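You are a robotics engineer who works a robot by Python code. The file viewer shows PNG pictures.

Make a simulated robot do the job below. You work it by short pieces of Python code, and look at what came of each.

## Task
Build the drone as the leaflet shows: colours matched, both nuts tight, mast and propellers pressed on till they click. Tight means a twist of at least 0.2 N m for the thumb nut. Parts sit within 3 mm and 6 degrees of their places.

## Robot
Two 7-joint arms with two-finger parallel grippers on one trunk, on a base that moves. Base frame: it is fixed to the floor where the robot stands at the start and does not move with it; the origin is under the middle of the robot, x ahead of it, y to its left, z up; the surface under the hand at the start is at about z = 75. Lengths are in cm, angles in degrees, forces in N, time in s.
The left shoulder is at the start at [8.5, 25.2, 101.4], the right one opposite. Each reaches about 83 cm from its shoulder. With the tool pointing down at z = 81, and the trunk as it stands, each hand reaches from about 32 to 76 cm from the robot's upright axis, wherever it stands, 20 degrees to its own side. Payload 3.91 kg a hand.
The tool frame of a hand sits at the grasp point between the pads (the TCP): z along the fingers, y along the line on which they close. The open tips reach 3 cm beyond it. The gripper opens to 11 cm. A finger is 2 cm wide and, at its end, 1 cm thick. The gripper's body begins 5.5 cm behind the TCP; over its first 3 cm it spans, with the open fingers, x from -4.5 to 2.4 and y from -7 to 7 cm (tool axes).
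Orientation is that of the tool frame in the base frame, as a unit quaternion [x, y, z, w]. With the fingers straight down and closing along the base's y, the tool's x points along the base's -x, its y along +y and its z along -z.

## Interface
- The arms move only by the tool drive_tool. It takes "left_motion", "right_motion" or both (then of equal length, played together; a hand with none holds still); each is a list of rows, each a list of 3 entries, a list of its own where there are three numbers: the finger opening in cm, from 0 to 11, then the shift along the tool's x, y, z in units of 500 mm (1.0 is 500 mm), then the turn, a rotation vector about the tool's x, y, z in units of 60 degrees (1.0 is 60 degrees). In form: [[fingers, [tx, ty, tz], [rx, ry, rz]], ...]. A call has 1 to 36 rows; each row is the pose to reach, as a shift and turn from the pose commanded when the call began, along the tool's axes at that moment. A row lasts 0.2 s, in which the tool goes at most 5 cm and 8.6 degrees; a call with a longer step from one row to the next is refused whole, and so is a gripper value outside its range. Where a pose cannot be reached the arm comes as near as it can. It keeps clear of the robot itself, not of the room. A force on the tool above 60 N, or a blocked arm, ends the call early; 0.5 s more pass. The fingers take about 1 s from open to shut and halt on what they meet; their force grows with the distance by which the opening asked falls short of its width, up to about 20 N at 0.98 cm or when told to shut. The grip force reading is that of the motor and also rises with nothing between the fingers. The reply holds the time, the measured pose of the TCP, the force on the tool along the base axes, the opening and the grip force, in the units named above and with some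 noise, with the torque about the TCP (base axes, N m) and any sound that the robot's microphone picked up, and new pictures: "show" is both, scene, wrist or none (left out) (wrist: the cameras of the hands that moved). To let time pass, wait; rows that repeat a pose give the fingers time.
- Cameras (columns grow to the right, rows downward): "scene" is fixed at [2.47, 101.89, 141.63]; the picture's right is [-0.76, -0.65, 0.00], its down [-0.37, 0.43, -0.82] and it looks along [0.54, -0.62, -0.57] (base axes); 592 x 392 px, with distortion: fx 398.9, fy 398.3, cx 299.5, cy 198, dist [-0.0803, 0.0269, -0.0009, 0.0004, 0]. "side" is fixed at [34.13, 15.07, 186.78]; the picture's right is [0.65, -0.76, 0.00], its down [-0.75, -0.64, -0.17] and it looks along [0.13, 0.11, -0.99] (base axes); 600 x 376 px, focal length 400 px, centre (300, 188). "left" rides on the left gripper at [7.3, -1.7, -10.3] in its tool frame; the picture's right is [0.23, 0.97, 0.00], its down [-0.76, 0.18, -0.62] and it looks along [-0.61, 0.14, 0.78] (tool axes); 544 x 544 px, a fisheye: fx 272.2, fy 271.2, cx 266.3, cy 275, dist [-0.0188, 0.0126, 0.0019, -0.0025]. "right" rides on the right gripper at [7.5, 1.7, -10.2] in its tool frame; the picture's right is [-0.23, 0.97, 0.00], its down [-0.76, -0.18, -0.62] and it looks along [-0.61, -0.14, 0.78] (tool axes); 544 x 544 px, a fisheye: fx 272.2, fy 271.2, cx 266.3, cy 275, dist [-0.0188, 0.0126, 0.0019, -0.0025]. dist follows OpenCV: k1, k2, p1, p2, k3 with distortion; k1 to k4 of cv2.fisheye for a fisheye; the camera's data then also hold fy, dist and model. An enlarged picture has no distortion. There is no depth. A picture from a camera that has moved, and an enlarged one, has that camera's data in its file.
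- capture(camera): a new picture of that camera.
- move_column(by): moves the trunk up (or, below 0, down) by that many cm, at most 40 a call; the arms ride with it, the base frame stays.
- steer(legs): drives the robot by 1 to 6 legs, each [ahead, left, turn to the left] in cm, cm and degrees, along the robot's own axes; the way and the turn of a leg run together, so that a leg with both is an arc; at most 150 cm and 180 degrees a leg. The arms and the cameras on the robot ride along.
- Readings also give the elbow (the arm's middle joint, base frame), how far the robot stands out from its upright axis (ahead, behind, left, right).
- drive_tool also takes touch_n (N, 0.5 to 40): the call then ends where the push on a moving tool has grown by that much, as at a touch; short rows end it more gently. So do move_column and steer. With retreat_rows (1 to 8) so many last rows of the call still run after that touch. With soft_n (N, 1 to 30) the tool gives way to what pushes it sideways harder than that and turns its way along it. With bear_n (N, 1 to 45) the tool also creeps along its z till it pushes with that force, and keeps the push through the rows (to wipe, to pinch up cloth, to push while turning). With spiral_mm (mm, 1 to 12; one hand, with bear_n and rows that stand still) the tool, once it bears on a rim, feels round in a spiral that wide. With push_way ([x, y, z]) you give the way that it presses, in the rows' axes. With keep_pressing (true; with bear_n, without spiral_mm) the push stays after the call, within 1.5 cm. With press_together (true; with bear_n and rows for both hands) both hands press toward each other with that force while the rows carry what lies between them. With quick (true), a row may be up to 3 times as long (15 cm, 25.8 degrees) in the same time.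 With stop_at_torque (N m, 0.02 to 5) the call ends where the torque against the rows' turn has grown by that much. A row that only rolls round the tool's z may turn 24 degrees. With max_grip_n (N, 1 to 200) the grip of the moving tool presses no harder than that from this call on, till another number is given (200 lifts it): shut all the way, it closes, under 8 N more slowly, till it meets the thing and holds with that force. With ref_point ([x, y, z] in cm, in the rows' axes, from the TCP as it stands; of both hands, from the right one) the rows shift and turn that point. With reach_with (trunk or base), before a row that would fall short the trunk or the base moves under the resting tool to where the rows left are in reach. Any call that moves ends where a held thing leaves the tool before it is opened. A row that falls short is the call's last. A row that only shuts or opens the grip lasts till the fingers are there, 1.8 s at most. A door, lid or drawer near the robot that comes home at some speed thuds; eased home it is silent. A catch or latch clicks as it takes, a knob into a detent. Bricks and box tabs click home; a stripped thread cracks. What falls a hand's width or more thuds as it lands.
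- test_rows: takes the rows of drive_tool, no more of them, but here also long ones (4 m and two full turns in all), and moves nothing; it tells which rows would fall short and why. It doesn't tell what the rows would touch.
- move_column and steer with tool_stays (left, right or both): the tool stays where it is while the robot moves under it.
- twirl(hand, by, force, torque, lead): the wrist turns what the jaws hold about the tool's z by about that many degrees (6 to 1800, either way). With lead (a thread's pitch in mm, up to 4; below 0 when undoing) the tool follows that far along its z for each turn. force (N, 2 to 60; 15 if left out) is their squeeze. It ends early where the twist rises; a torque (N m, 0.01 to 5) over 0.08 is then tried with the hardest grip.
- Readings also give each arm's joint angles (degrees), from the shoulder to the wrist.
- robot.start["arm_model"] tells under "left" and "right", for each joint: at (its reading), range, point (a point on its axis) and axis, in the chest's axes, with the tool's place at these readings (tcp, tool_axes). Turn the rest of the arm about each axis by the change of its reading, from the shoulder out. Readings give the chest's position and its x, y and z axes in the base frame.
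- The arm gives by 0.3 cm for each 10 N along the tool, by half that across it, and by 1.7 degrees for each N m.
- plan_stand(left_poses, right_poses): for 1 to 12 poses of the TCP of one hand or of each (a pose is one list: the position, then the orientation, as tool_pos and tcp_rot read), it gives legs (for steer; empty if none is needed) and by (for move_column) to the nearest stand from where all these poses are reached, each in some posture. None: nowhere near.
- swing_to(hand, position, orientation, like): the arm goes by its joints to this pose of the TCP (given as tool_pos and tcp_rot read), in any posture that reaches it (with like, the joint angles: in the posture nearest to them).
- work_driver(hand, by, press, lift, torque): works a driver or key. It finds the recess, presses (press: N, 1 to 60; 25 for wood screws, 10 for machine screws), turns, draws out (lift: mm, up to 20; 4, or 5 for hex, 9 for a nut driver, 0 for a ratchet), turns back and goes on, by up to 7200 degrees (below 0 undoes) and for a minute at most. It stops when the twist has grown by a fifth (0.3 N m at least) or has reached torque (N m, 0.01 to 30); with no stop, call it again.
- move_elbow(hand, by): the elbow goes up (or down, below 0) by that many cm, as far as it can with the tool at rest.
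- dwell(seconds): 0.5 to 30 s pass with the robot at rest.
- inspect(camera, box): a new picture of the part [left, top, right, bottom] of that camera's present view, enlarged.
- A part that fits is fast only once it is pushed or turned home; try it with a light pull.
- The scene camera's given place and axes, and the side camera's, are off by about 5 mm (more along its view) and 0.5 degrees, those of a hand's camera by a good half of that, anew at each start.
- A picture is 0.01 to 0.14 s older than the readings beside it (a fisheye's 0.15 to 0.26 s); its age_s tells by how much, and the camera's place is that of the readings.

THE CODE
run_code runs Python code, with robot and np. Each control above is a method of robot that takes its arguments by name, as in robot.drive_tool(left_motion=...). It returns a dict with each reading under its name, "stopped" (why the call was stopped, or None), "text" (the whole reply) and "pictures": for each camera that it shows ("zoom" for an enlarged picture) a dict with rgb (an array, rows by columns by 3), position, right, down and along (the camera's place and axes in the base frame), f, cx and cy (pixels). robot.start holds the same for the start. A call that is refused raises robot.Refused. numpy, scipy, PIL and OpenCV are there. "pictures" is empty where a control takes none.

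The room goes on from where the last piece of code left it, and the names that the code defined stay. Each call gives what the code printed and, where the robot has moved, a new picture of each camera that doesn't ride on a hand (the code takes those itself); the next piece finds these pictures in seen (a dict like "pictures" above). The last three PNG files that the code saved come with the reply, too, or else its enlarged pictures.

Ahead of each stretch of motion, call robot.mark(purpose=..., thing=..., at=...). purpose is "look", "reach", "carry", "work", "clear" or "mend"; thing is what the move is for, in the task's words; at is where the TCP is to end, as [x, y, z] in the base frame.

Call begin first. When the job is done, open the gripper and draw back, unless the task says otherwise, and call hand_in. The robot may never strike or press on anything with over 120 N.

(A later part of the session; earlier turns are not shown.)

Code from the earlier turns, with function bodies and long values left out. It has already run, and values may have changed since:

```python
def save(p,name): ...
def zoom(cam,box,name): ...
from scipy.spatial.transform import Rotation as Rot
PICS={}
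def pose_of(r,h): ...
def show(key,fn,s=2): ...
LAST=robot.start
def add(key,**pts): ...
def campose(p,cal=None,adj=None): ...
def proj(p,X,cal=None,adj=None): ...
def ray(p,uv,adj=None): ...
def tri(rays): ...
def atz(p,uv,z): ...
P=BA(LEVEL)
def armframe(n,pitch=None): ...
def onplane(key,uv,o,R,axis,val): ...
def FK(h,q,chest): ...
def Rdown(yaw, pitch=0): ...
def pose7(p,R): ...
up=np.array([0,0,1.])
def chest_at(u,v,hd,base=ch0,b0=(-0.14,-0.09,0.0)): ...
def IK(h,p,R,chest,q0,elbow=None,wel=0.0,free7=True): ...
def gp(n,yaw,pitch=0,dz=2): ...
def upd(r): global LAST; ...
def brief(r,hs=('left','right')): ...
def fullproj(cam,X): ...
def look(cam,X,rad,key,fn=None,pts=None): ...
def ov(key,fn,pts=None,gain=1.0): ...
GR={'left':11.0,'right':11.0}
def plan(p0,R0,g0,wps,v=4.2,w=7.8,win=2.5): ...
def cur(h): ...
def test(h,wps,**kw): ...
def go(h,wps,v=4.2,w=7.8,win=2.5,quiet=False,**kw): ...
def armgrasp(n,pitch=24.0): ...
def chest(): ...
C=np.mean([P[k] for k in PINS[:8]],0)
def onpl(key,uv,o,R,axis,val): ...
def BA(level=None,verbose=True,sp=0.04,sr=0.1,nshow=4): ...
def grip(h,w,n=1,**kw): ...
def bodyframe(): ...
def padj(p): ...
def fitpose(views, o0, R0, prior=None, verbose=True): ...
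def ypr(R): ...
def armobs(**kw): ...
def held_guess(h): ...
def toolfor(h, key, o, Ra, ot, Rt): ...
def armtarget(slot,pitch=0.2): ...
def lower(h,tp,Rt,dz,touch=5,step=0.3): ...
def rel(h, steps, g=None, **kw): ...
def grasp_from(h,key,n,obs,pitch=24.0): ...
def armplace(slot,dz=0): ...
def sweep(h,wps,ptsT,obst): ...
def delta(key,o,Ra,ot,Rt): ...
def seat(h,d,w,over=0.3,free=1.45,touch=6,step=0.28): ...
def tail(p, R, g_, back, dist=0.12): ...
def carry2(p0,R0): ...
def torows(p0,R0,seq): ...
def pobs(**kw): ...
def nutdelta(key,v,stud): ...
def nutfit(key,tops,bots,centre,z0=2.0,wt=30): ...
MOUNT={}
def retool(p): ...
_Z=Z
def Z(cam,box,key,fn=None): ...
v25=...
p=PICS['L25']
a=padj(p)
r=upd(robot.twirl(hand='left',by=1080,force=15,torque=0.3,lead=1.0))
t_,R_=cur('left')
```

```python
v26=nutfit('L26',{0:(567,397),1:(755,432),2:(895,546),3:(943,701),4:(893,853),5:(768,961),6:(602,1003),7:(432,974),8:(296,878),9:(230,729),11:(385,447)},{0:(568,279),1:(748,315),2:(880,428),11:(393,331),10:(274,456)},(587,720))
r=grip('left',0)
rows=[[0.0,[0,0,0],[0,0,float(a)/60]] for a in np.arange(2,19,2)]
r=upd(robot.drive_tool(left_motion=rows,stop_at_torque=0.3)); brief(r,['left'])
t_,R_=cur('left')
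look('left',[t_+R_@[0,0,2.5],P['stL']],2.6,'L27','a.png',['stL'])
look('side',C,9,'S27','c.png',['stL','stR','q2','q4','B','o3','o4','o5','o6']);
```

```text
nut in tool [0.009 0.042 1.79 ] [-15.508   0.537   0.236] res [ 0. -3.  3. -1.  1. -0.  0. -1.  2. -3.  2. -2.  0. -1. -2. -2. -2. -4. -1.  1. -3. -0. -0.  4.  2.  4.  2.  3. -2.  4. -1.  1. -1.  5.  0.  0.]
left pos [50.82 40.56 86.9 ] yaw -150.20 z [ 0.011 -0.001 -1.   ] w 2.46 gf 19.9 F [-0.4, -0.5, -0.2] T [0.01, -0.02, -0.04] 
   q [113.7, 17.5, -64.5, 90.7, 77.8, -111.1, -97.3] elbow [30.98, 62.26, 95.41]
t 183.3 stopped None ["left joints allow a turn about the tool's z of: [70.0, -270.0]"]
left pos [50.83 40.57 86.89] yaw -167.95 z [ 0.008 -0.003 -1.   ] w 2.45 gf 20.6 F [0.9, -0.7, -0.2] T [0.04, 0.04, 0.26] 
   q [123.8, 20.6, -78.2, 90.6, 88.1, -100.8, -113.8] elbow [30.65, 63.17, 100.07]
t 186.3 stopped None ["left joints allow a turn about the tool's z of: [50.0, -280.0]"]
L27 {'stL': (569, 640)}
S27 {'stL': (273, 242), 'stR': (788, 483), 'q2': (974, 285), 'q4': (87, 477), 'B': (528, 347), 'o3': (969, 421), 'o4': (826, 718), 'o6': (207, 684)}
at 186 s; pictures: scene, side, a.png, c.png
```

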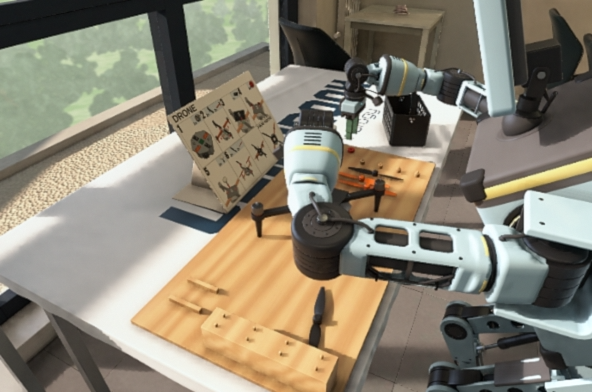

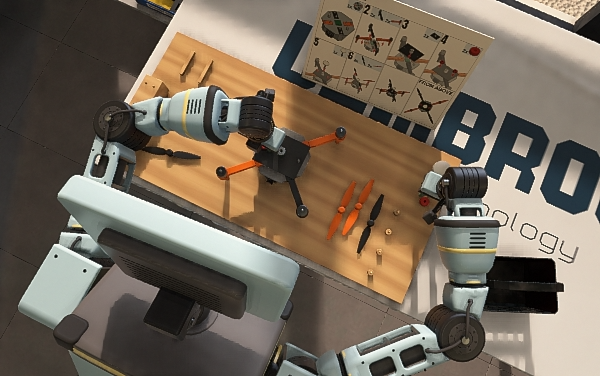

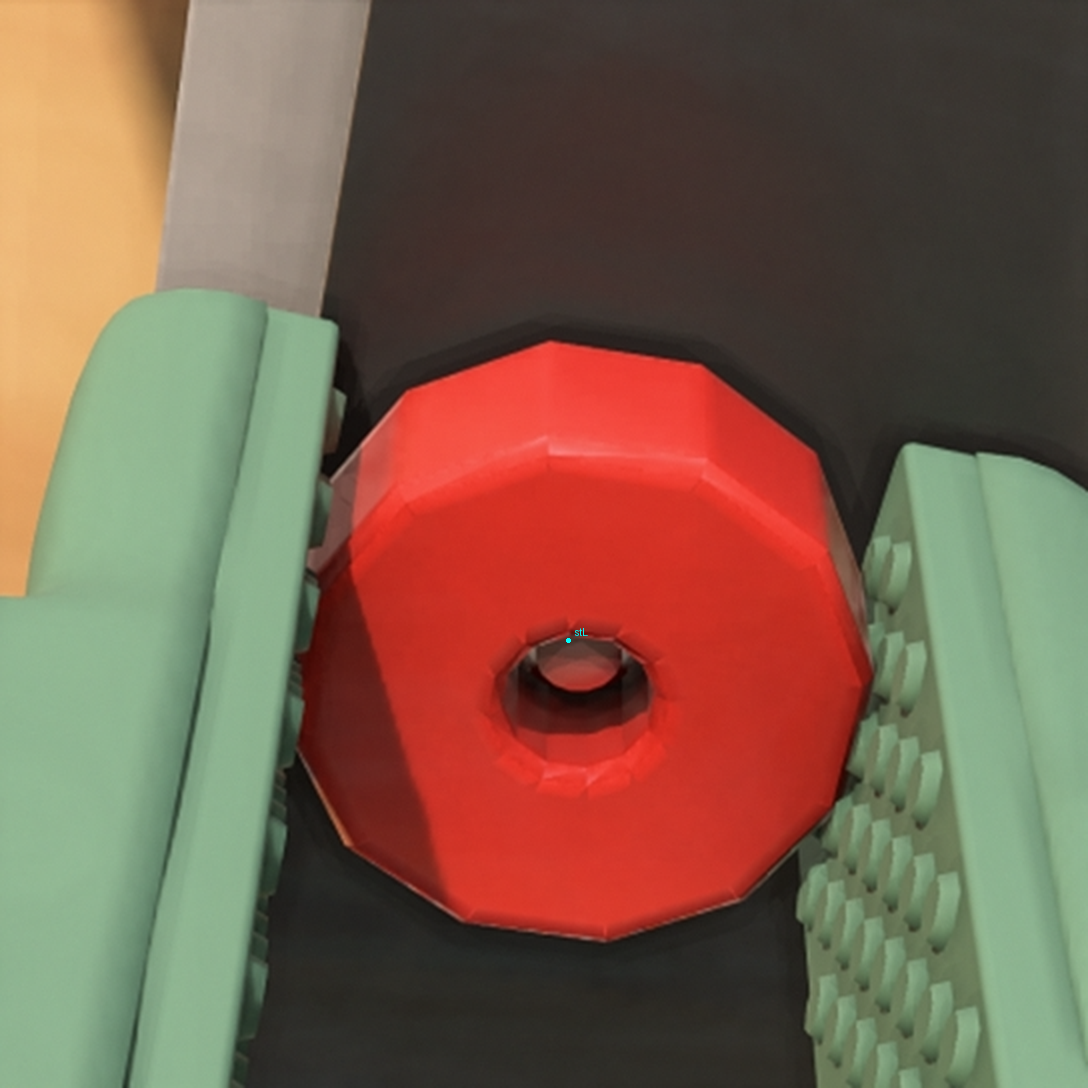

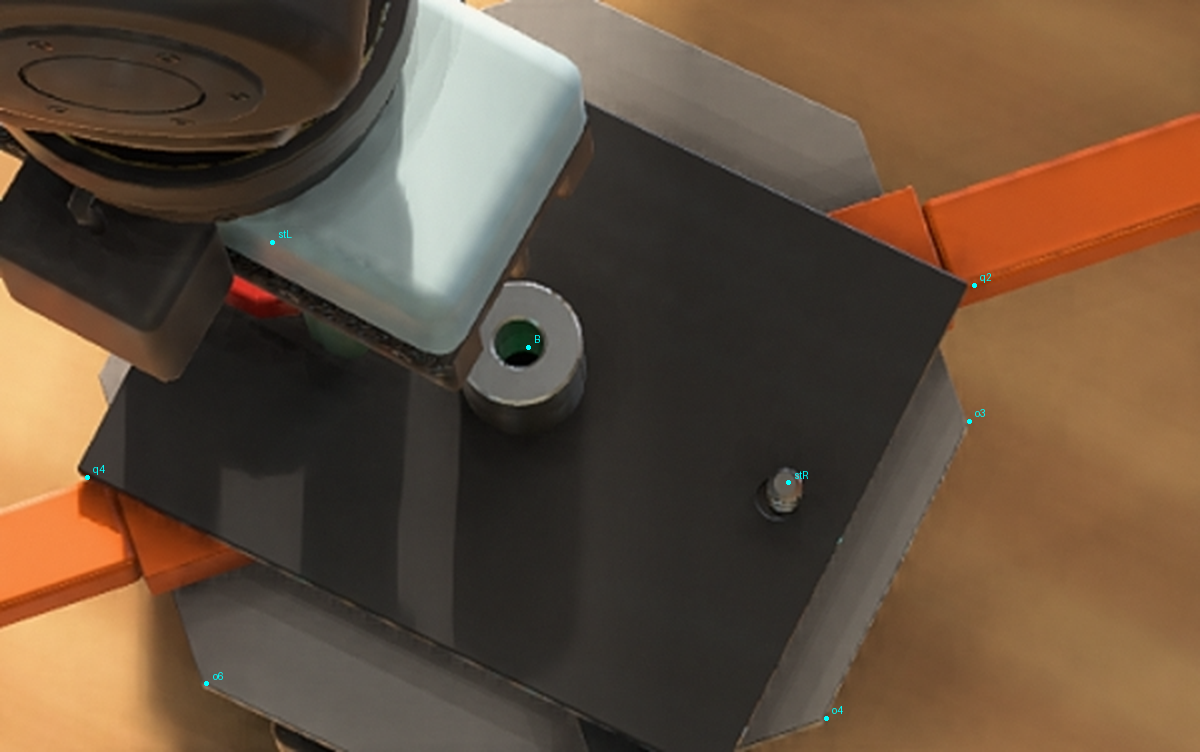

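```python
rows=[[0.0,[0,0,0],[0,0,float(a)/60]] for a in np.arange(2,13,2)]
r=upd(robot.drive_tool(left_motion=rows,stop_at_torque=0.09)); brief(r,['left'])
t_,R_=cur('left')
look('left',[t_+R_@[0,0,2.5],P['stL']],2.6,'L28','a.png',['stL'])
look('side',P['p1'],9,'Sp1','b.png',['p1']);
```

```text
left pos [50.81 40.58 86.89] yaw -180.00 z [ 0.01  -0.002 -1.   ] w 2.49 gf 20.1 F [0.7, 1.1, 0.6] T [-0.04, 0.04, 0.22] 
   q [124.2, 20.7, -79.0, 90.7, 88.5, -100.1, -125.6] elbow [30.49, 63.64, 99.99]
t 188.9 stopped None ["left joints allow a turn about the tool's z of: [40.0, -300.0]"]
L28 {'stL': (586, 647)}
Sp1 {'p1': (536, 377)}
at 189 s; pictures: scene, side, a.png, b.png
```

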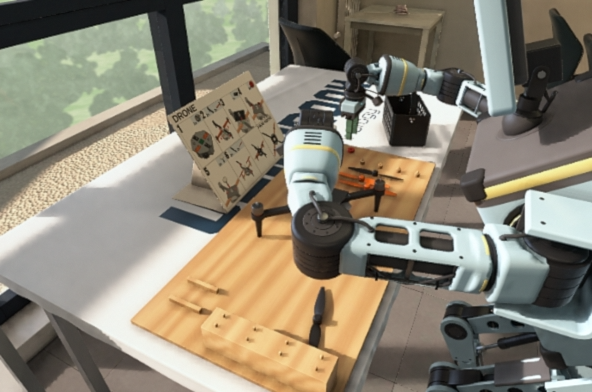

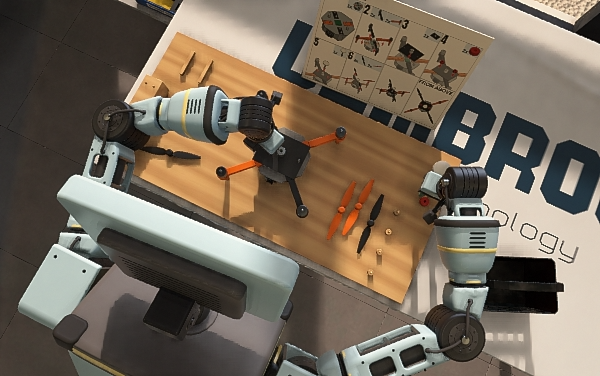

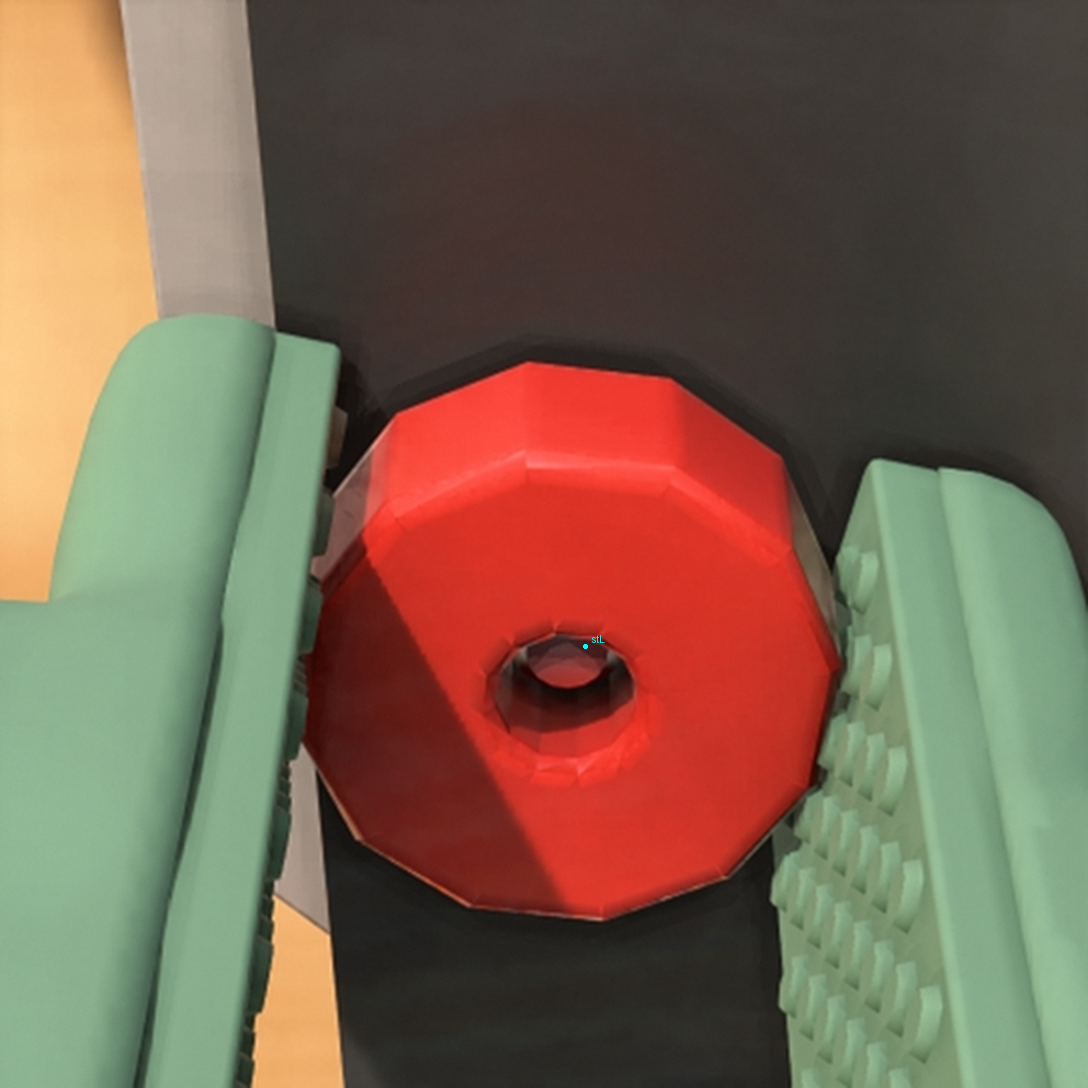

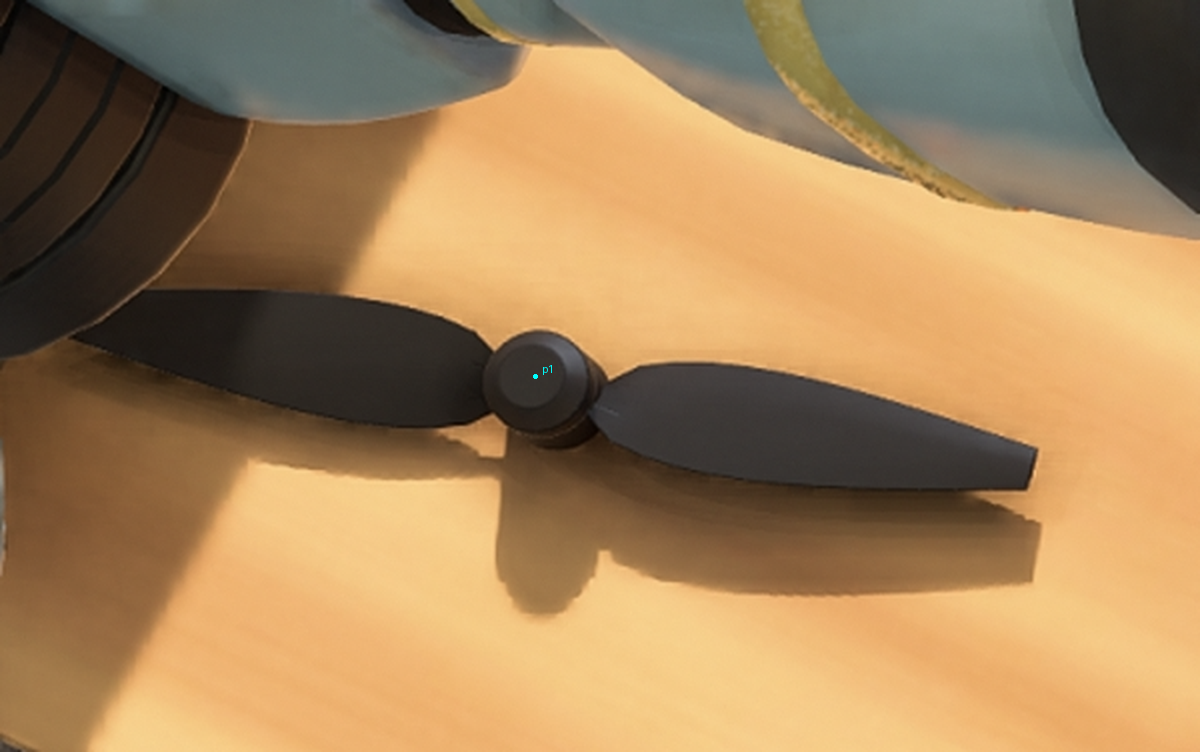

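```python
v27=nutfit('L27',{0:(548,437),1:(709,459),2:(830,545),3:(871,680),4:(833,805),5:(740,899),6:(606,940),7:(464,920),8:(346,846)},{0:(552,341),1:(703,365),2:(816,451),11:(407,391)},(577,703))
v28=nutfit('L28',{0:(526,451),1:(675,466),2:(793,541),3:(839,666),4:(813,783),5:(727,877),6:(603,919),7:(470,907),8:(357,839)},{0:(529,362),1:(671,378),2:(782,455),11:(398,413)},(566,697))
r=upd(robot.dwell(seconds=1.0)); print(r['text'][:330])
```

```text
nut in tool [0.008 0.037 1.825] [-18.137   0.393  -0.042] res [ 0. -3. -1. -1. -2.  4.  4. -3.  9. -1.  3. -1. -1. -1. -3. -1. -2. -4. -2.  2. -0.  2.  1.  4. -1.  1.  1.  6.  0. -0.]
nut in tool [0.026 0.038 1.818] [-20.728   0.2    -0.331] res [-1. -4.  1. -2. -1.  4.  3. -3.  5.  0.  2. -2. -0. -1. -2. -3. -2. -3. -1.  1.  0.  2.  0.  4. -2.  2.  0.  7.  0. -0.]
t: 189.9
left_tool_pos: [50.82, 40.58, 86.89]
left_tcp_rot: [1.0, -0.001, 0.005, 0.002]
left_ft_force: [-1.5, 1.5, -1.3]
left_mean force: [-0.4, 0.54, 0.18]
left_ft_torque: [0.03, 0.01, 0.11]
left_width: 2.47
left_finger_force: 19.2
left_joint angles: [124.2, 20.8, -79.0, 90.7, 88.5, -100.1, -125.8]
left_elbow: [30.49, 63.64, 99
at 190 s; pictures: scene, side
```

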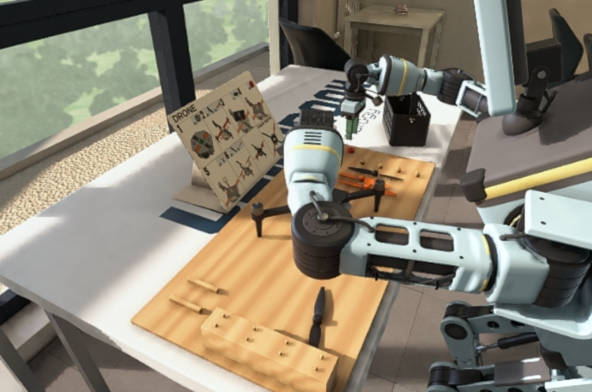

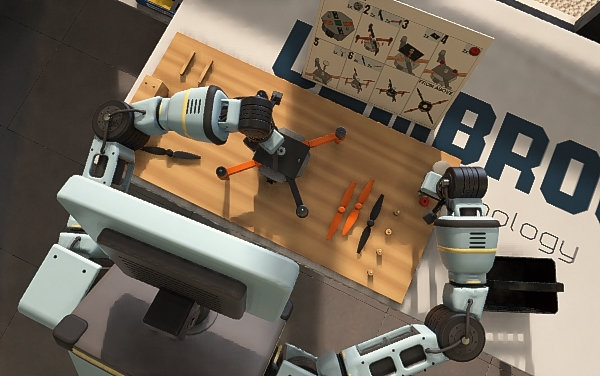

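```python
rows=[[0.0,[0,0,0],[0,0,float(a)/60]] for a in np.arange(4,33,4)]
r=upd(robot.drive_tool(left_motion=rows,stop_at_torque=0.24)); brief(r,['left'])
t_,R_=cur('left')
look('left',[t_+R_@[0,0,2.5],P['stL']],2.6,'L29','a.png',['stL'])
look('side',C,9,'S29','c.png',['stL','stR','q2','q4','B','o3','o4','o5','o6']);
```

```text
left pos [50.83 40.61 86.9 ] yaw 148.06 z [ 0.015 -0.    -1.   ] w 2.5 gf 19.8 F [0.5, 1.6, 0.2] T [0.12, 0.0, 0.13] 
   q [124.4, 20.9, -79.5, 90.9, 88.5, -99.6, -157.5] elbow [30.21, 63.57, 100.62]
t 192.2 stopped None ["left joints allow a turn about the tool's z of: [10.0, -330.0]"]
L29 {'stL': (546, 630)}
S29 {'stL': (273, 242), 'stR': (788, 483), 'q2': (974, 285), 'q4': (87, 477), 'B': (528, 347), 'o3': (969, 421), 'o4': (826, 718), 'o6': (207, 684)}
at 192 s; pictures: scene, side, a.png, c.png
```

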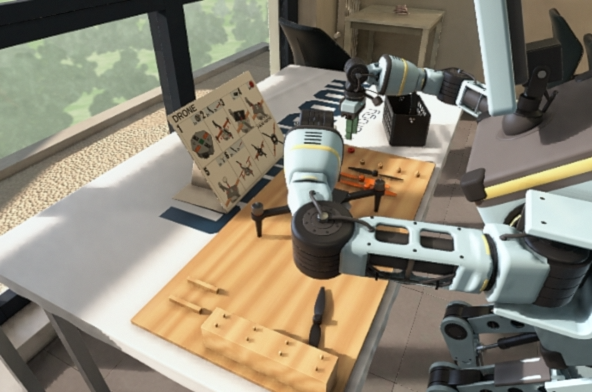

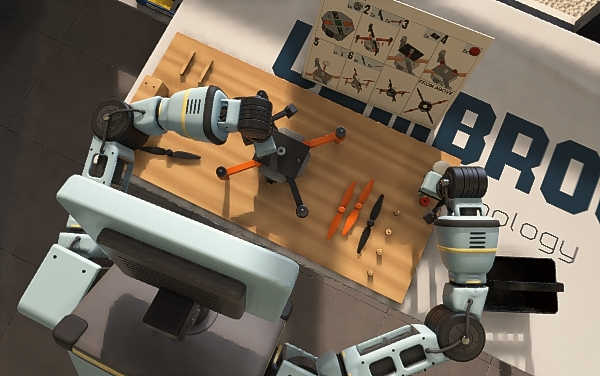

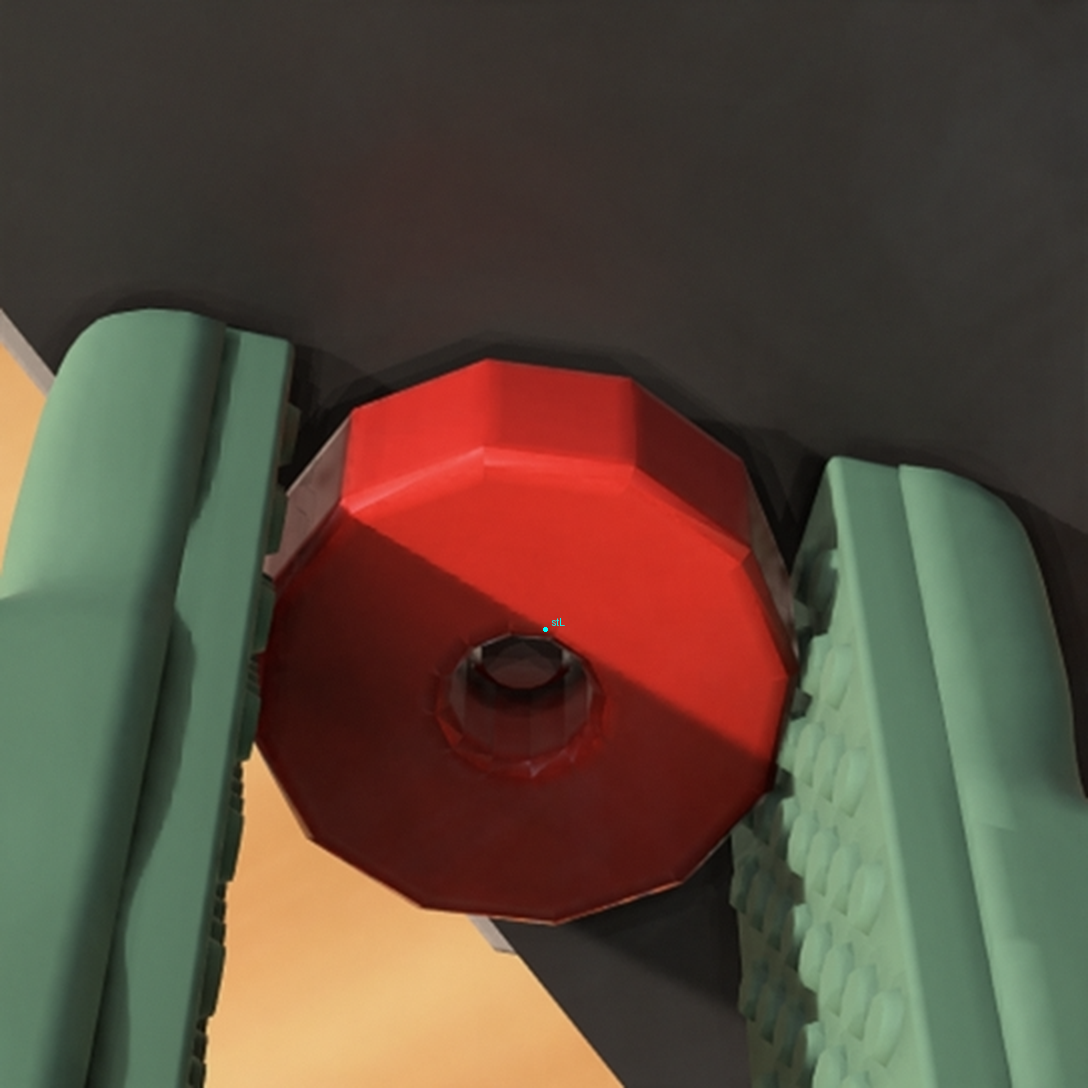

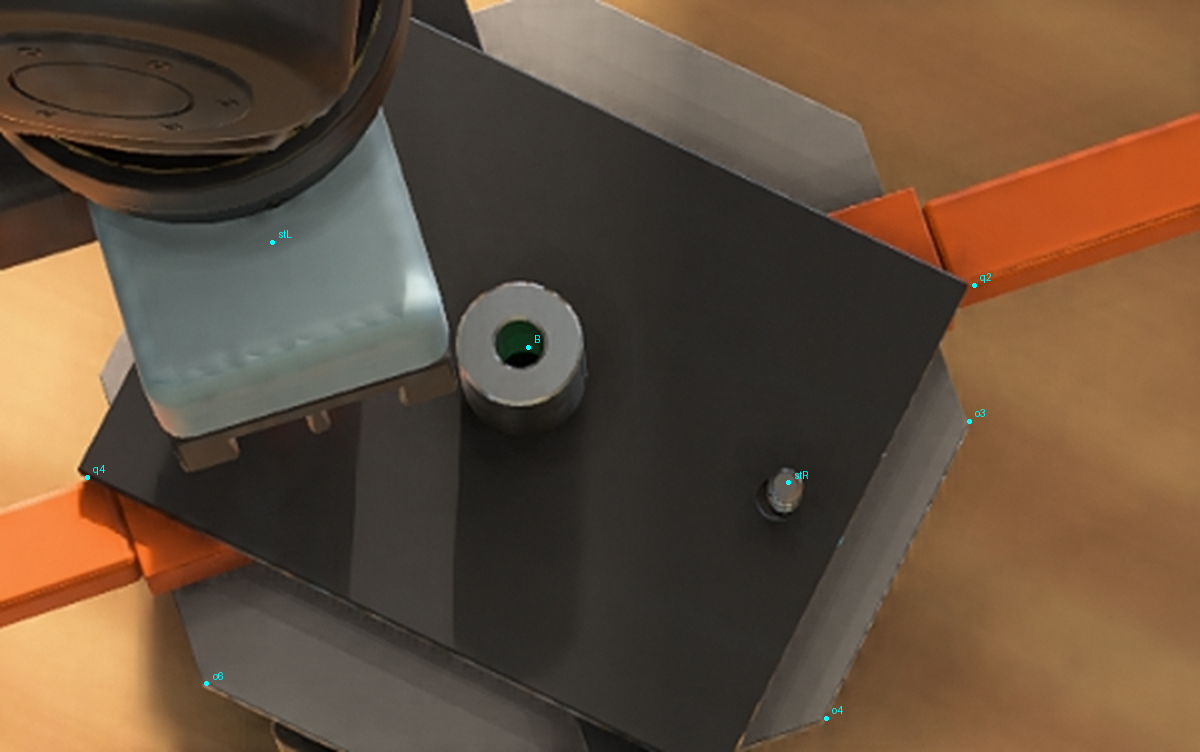

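```python
print([k for k in LAST.keys() if not k.startswith(('left_','right_'))])
v29=nutfit('L29',{0:(484,447),1:(636,466),2:(752,549),3:(797,673),5:(684,882),6:(556,925),7:(420,909),8:(308,838),11:(341,499)},{0:(488,359),1:(630,377),2:(741,458),11:(354,409)},(521,702))
lag=-15-np.degrees(v29[3]); print(lag)
r=grip('left',3.5)
back=-(30+lag)
rows=[[3.5,[0,0,0],[0,0,float(a)/60]] for a in (back*0.3,back*0.75,back,back)]
r=upd(robot.drive_tool(left_motion=rows)); r=grip('left',0)
t_,R_=cur('left'); look('left',[t_+R_@[0,0,2.5],P['stL']],2.6,'L30','a.png',['stL'])
rows=[[0.0,[0,0,0],[0,0,float(a)/60]] for a in np.arange(3,16,3)]
r=upd(robot.drive_tool(left_motion=rows,stop_at_torque=0.24)); brief(r,['left'])
t_,R_=cur('left'); look('left',[t_+R_@[0,0,2.5],P['stL']],2.6,'L31','b.png',['stL']);
```

```text
['stopped', 'text', 't', "left joints allow a turn about the tool's z of", 'trunk travel left (down, up)', 'robot x, y, heading', 'stands out', 'chest position', 'chest axes', 'pictures']
nut in tool [0.034 0.028 1.783] [-20.148  -0.112   0.122] res [-1. -1. -1. -0.  0. -0.  5. -4.  1. -1. -0. -2. -1. -1. -2. -0.  1. -1. -2.  1.  2.  2.  3.  2. -2.  2.  0.  4. -0.  0.]
5.148394500705628
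left pos [50.81 40.56 86.91] yaw 147.48 z [ 0.016 -0.003 -1.   ] w 3.45 gf 0.0 F [-0.1, 0.3, 0.0] T [-0.01, 0.02, 0.03] 
   q [124.4, 20.9, -79.4, 90.9, 88.6, -99.6, -158.1] elbow [30.26, 63.87, 100.85]
t 193.0 stopped None ["left joints allow a turn about the tool's z of: [10.0, -330.0]"]
left pos [50.8  40.57 86.9 ] yaw -177.02 z [ 0.008  0.    -1.   ] w 2.46 gf 20.0 F [0.1, 0.0, -0.4] T [0.04, -0.01, 0.07] 
   q [123.4, 20.6, -78.1, 90.6, 87.8, -100.9, -122.8] elbow [30.52, 63.23, 100.32]
t 194.5 stopped None ["left joints allow a turn about the tool's z of: [40.0, -290.0]"]
L30 {'stL': (570, 638)}
left pos [50.83 40.58 86.89] yaw -179.20 z [ 0.012  0.    -1.   ] w 2.44 gf 20.1 F [-0.1, 0.4, 0.0] T [0.08, -0.04, -0.07] 
   q [123.9, 20.7, -79.0, 90.6, 88.3, -100.1, -125.0] elbow [30.57, 63.4, 100.61]
t 195.4 stopped stopped in row 3 (left hand): the torque grew by the amount asked; the commanded pose is now the measured one ["left joints allow a turn about the tool's z of: [40.0, -300.0]", 'stopped in row 3 (left hand): the torque grew by the amount asked; the commanded pose is now the measured one']
L31 {'stL': (559, 665)}
at 195 s; pictures: scene, side, a.png, b.png
```

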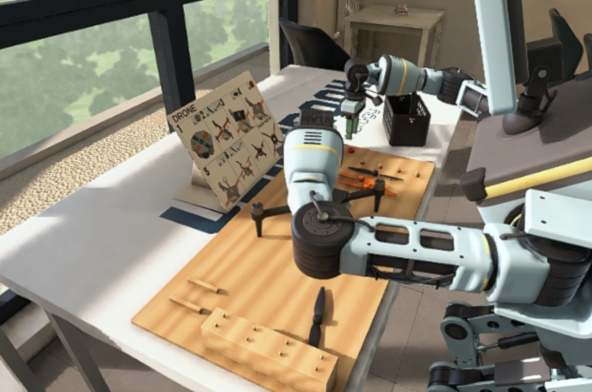

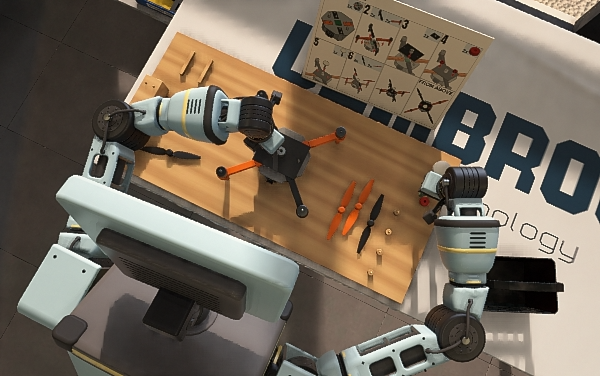

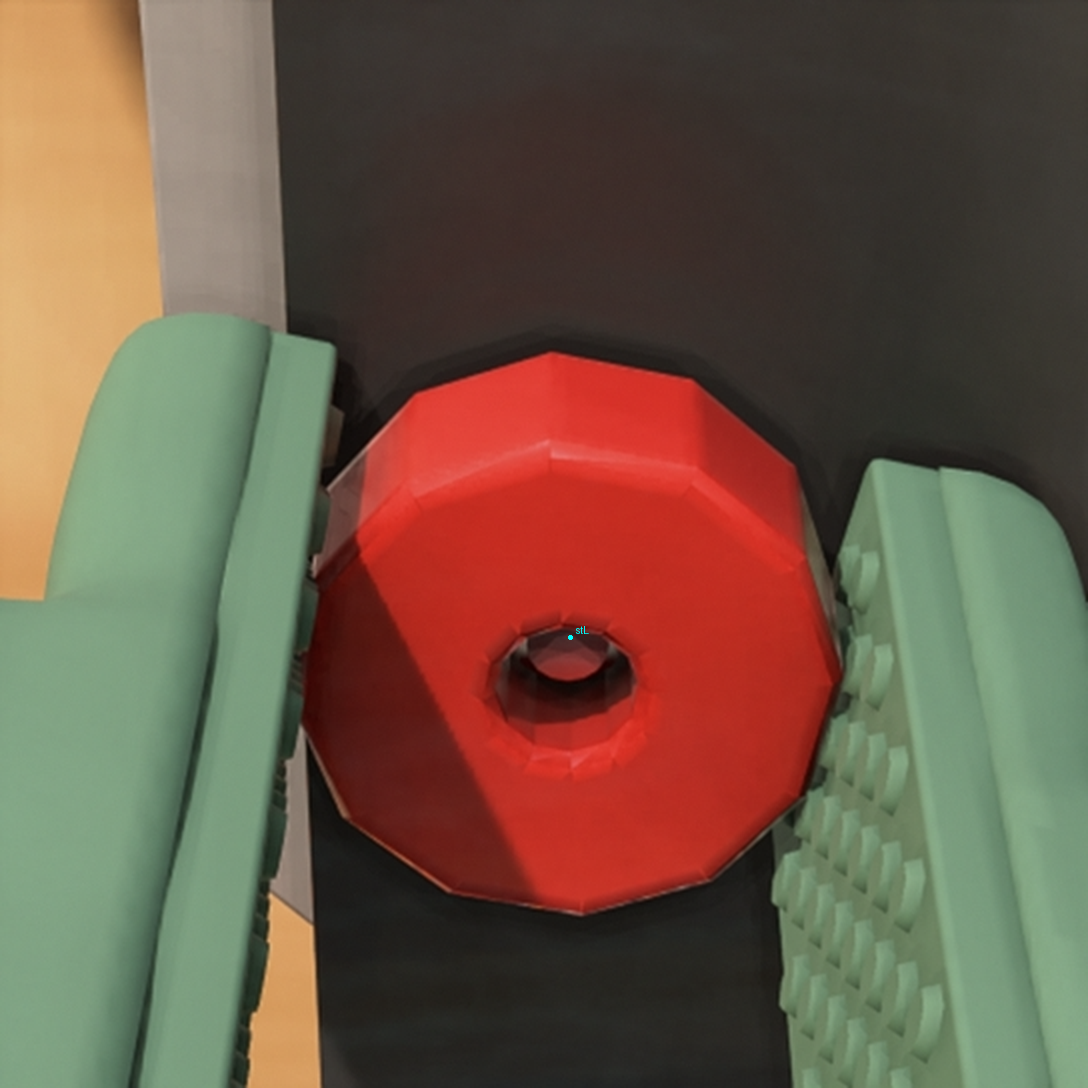

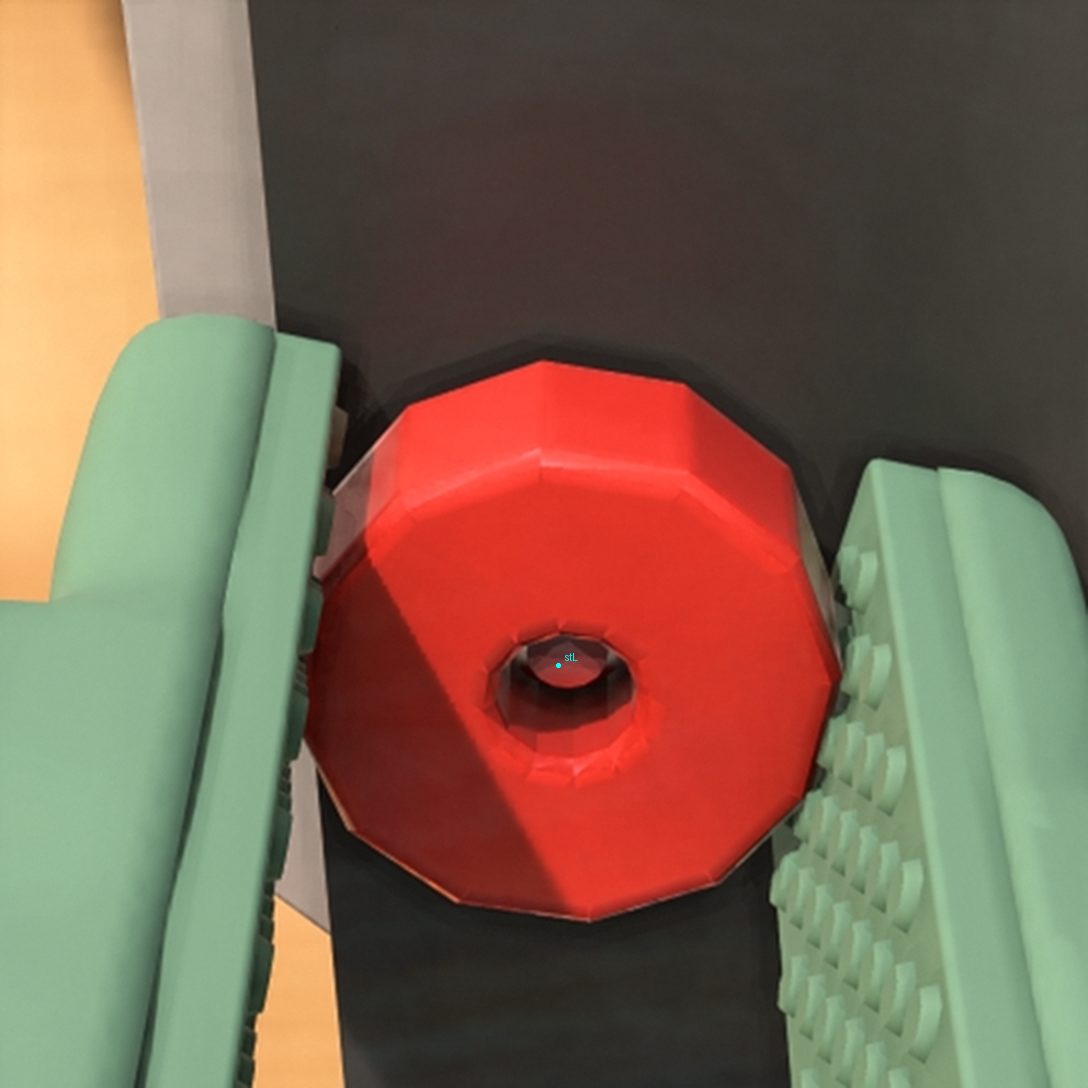

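```python
zb=76.8
ph={'p1':atz(PICS['Sp1'],(1032,469),zb)-atz(PICS['S0a2'],(467,219),zb),
    'p2':atz(PICS['L0a4'],(1015,920),zb)-atz(PICS['L0a4'],(922,307),zb),'p3':atz(PICS['L0a4'],(888,1000),zb)-atz(PICS['L0a4'],(816,433),zb),'p4':atz(PICS['L0a4'],(744,934),zb)-atz(PICS['L0a4'],(571,329),zb)}
PH={k:float(np.degrees(np.arctan2(v[1],v[0]))) for k,v in ph.items()}; print(PH,[np.linalg.norm(v) for v in ph.values()],[P[k] for k in ph])
p0,R0=cur('left'); wait=P['p1']+up*5.5; Rw=Rdown(PH['p1'])
wps=[(p0+up*4.5,R0,3.7,2.5),(np.array([42,53,92]),Rdown(-115),3.7),(wait+[0.7,-0.7,5],Rdown(PH['p1']-8),3.7)]+tail(wait,Rw,3.7,up)
t=test('left',wps)
if 'every row' in t['text']:
    robot.mark(purpose='clear',thing='thumb nut (left)',at=[float(x) for x in wait])
    r=grip('left',3.6); r=go('left',wps)
    look('scene',P['stL'],4,'C32','a.png',['stL'])
    look('right',P['nut2'],3,'R32','b.png',['nut2'])
    look('side',C,9,'S32','c.png',['stL','stR','q2','q4','B','o3','o4','o5','o6']);
```

```text
{'p1': -58.47313242401063, 'p2': 15.605688665505891, 'p3': 11.52933111038887, 'p4': 16.513802864305003} [np.float64(17.778449126912715), np.float64(17.736156772981772), np.float64(17.72111581962329), np.float64(17.764201968663127)] [array([32.58 , 61.117, 77.587]), array([51.856, 13.996, 77.577]), array([55.662, 10.964, 77.574]), array([54.321,  5.619, 77.574])]
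22 rows: every row is in reach
left pos [50.83 40.57 86.89] yaw -179.20 z [ 0.012  0.    -1.   ] w 3.53 gf 0.2 F [-0.1, -0.9, -0.2] T [0.0, -0.02, 0.0] 
   q [123.9, 20.7, -79.0, 90.6, 88.2, -100.1, -125.0] elbow [30.26, 63.42, 100.78]
t 195.9 stopped None ["left joints allow a turn about the tool's z of: [40.0, -300.0]"]
left pos [32.51 61.14 83.27] yaw -58.15 z [-0.002 -0.003 -1.   ] w 3.67 gf 0.1 F [-0.4, 0.2, 0.2] T [-0.03, 0.03, 0.01] 
   q [123.7, 70.1, -85.4, 126.7, 91.6, -92.8, -16.8] elbow [7.3, 79.48, 100.56]
t 200.7 stopped None ["left joints allow a turn about the tool's z of: [150.0, -180.0]"]
   off aim [-0.07   0.023  0.183] [-0.2    0.112  0.319]
C32 {'stL': (554, 313)}
R32 {'nut2': (589, 521)}
S32 {'stL': (273, 242), 'stR': (788, 483), 'q2': (974, 285), 'q4': (87, 477), 'B': (528, 347), 'o3': (969, 421), 'o4': (826, 718), 'o6': (207, 684)}
at 201 s; pictures: scene, side, a.png, b.png, c.png
```

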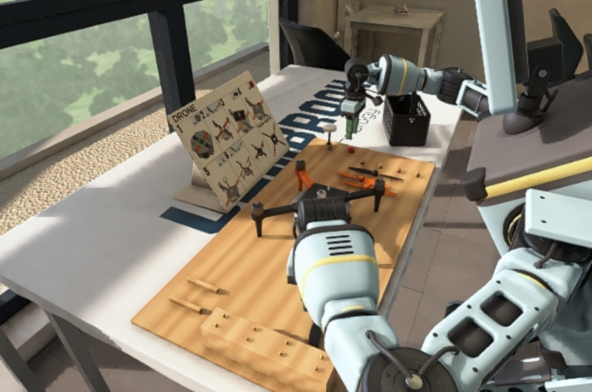

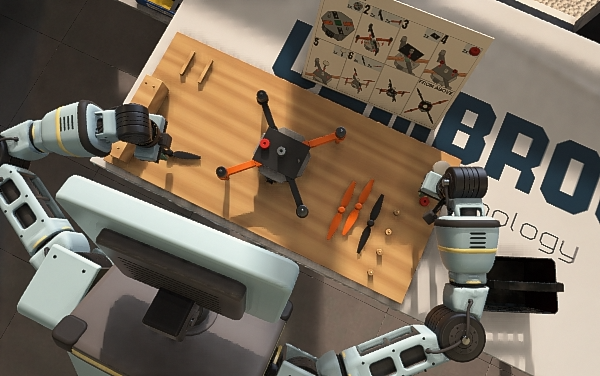

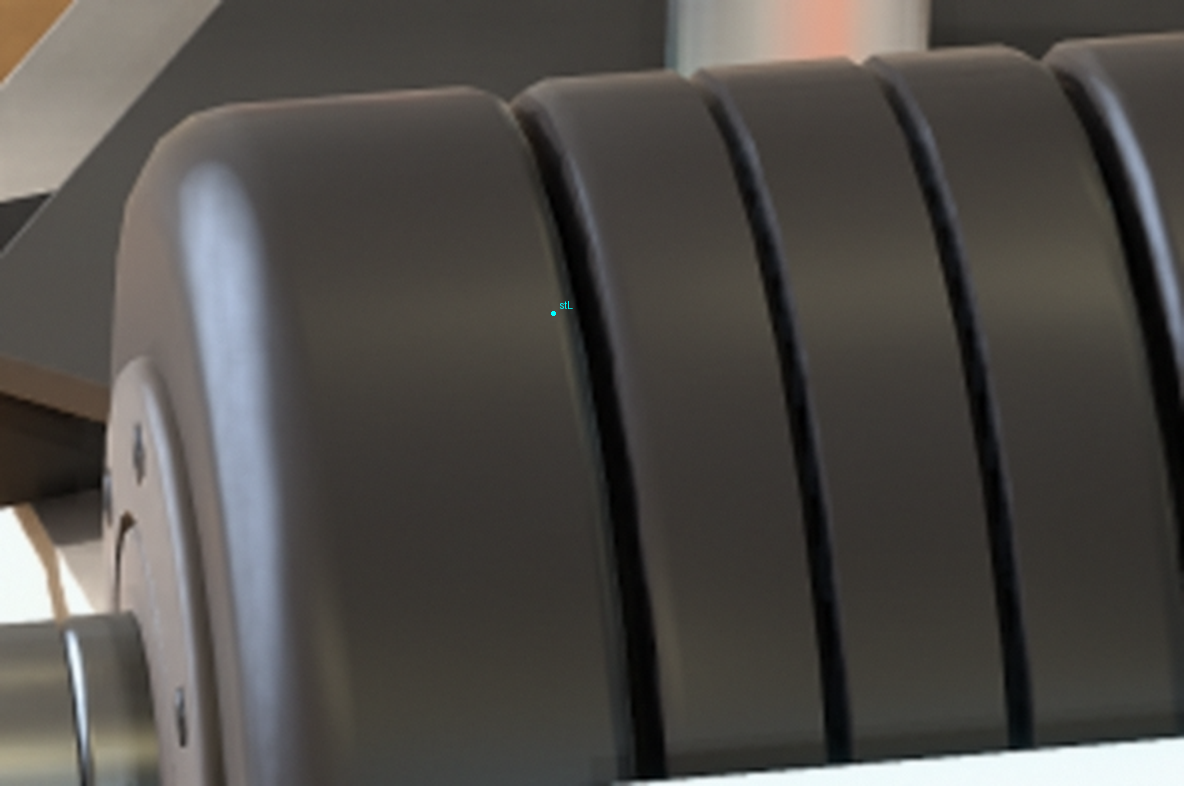

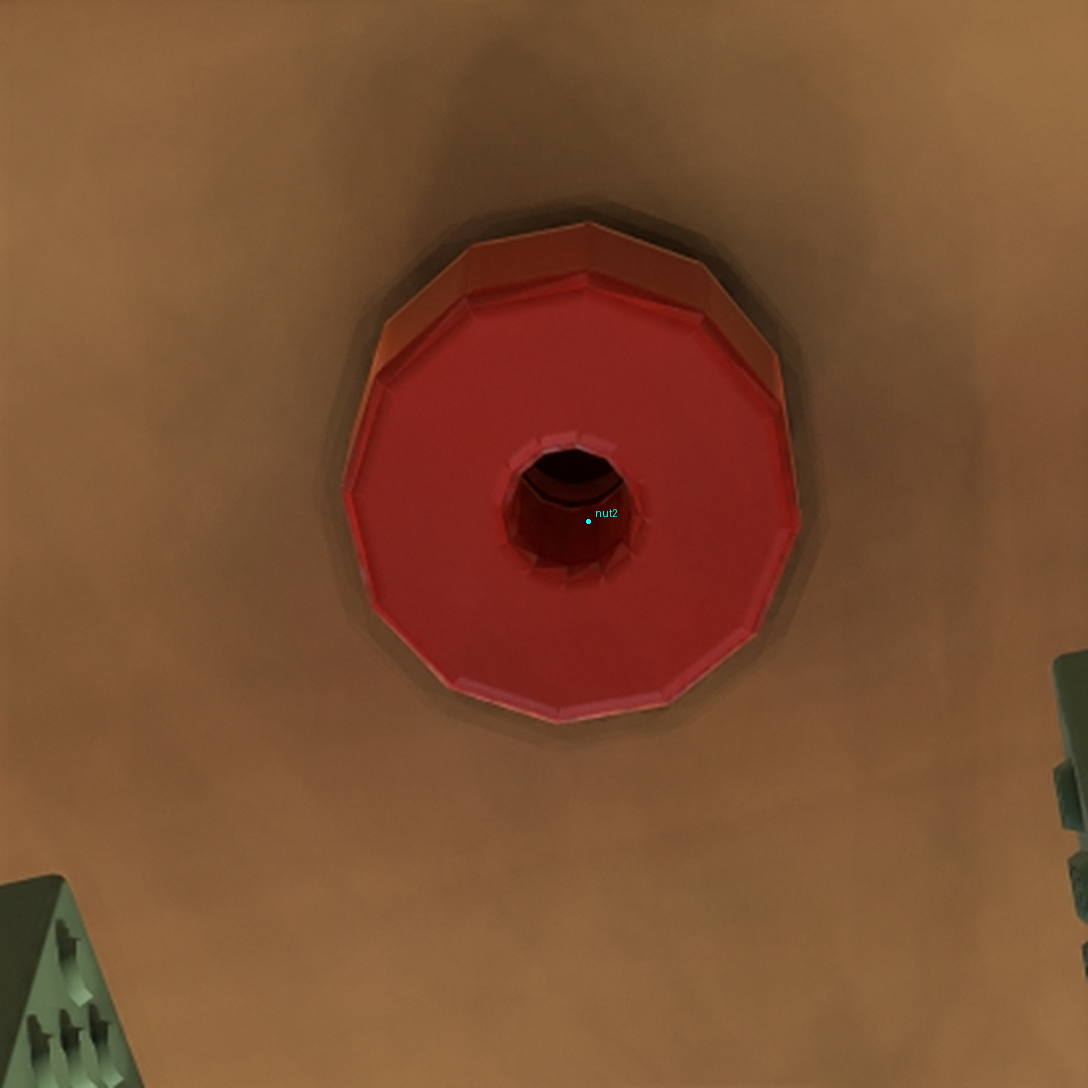

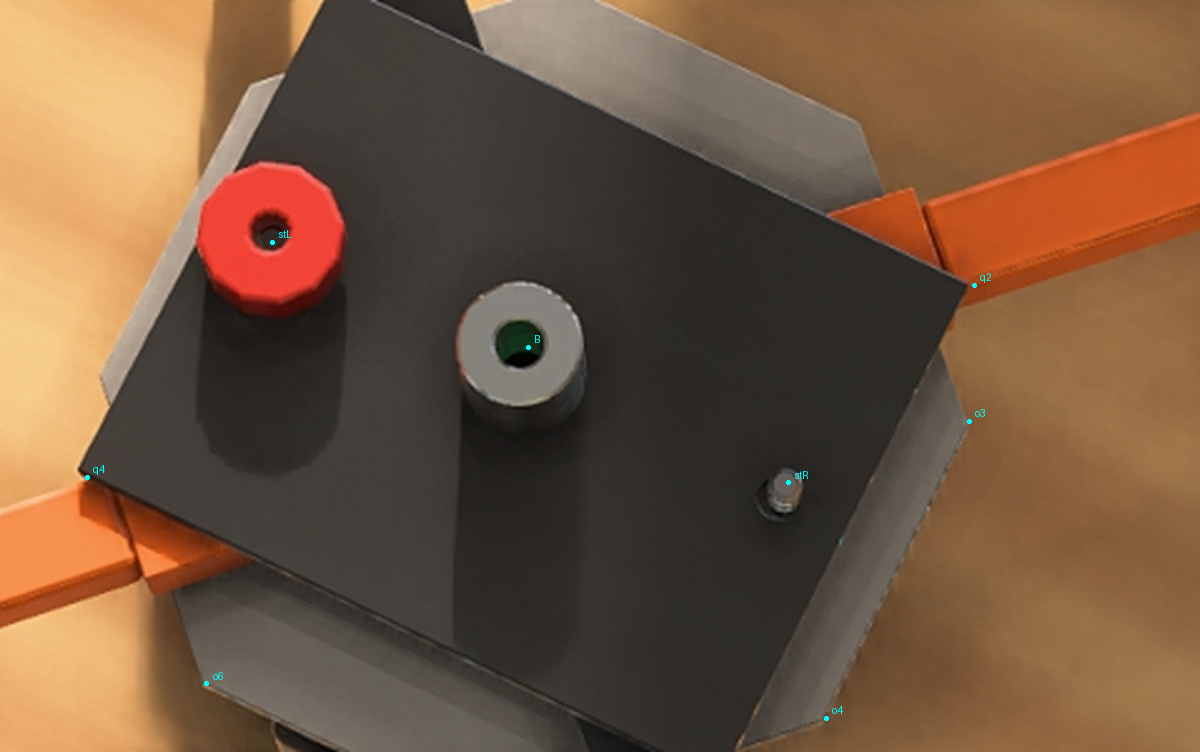

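```python
v=nutfit('R32',{0:(587,271),1:(706,313),2:(783,405),3:(801,523),4:(757,635),5:(669,705),6:(557,723),7:(448,688),8:(372,607),9:(342,491),10:(374,376),11:(467,294)},{0:(590,222),1:(704,263),2:(777,355),11:(472,247),10:(385,325)},(573,510),z0=8)
t_,R_=PICS['R32']['tool']; nc=t_+R_@v[:3]; print(nc,P['nut2'],cur('right')[0]-t_)
turn=(np.degrees(v[3])+15)%30; turn=turn-30 if turn>24 else turn; print('turn about tool z',turn)
c_,d_=ray(PICS['R32'],(573,510)); nc=c_+d_*(P['nut2'][2]-c_[2])/d_[2]; print(nc)
p0,R0=cur('right'); yaw=np.degrees(np.arctan2(-R_[1,0],-R_[0,0]))-turn
g=np.array([*(nc[:2]+(p0-t_)[:2]),P['nut2'][2]+1.85]); Rg=Rdown(yaw)
robot.mark(purpose='reach',thing='thumb nut (right)',at=[float(x) for x in g])
r=go('right',[(g+up*2.5,Rg,4.1,3)]+tail(g,Rg,4.0,up)+[(g,Rg,4.0)],win=1.5)
look('right',nc,2.8,'R33','a.png',{'nut':nc});
```

```text
nut in tool [ 0.2   -0.194  8.184] [17.421  0.236  0.169] res [ 1. -0. -1. -0.  0.  2.  1.  1.  2. -3.  1. -1.  1.  1.  1. -0. -3. -3. -1. -1.  2. -0. -1.  0. -1.  1. -1.  1.  1.  1. -0. -1. -1.  1. -1.  2.  0.  0.]
[68.742 -1.97  77.23 ] [68.743 -1.874 77.36 ] [-0.037  0.227  0.086]
turn about tool z 2.420671940374362
[68.682 -1.964 77.36 ]
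right pos [68.72 -1.86 79.21] yaw 13.10 z [-0.002 -0.002 -1.   ] w 4.03 gf 0.1 F [0.2, -0.4, 0.5] T [-0.03, 0.0, 0.0] 
   q [118.5, 51.6, -83.4, 77.3, -94.4, 90.3, -152.3] elbow [43.85, -19.29, 98.29]
t 202.1 stopped None ["right joints allow a turn about the tool's z of: [320.0, -20.0]"]
   off aim [ 0.075 -0.124 -0.   ] [-0.127  0.101  0.375]
R33 {'nut': (571, 499)}
at 202 s; pictures: scene, side, a.png
```

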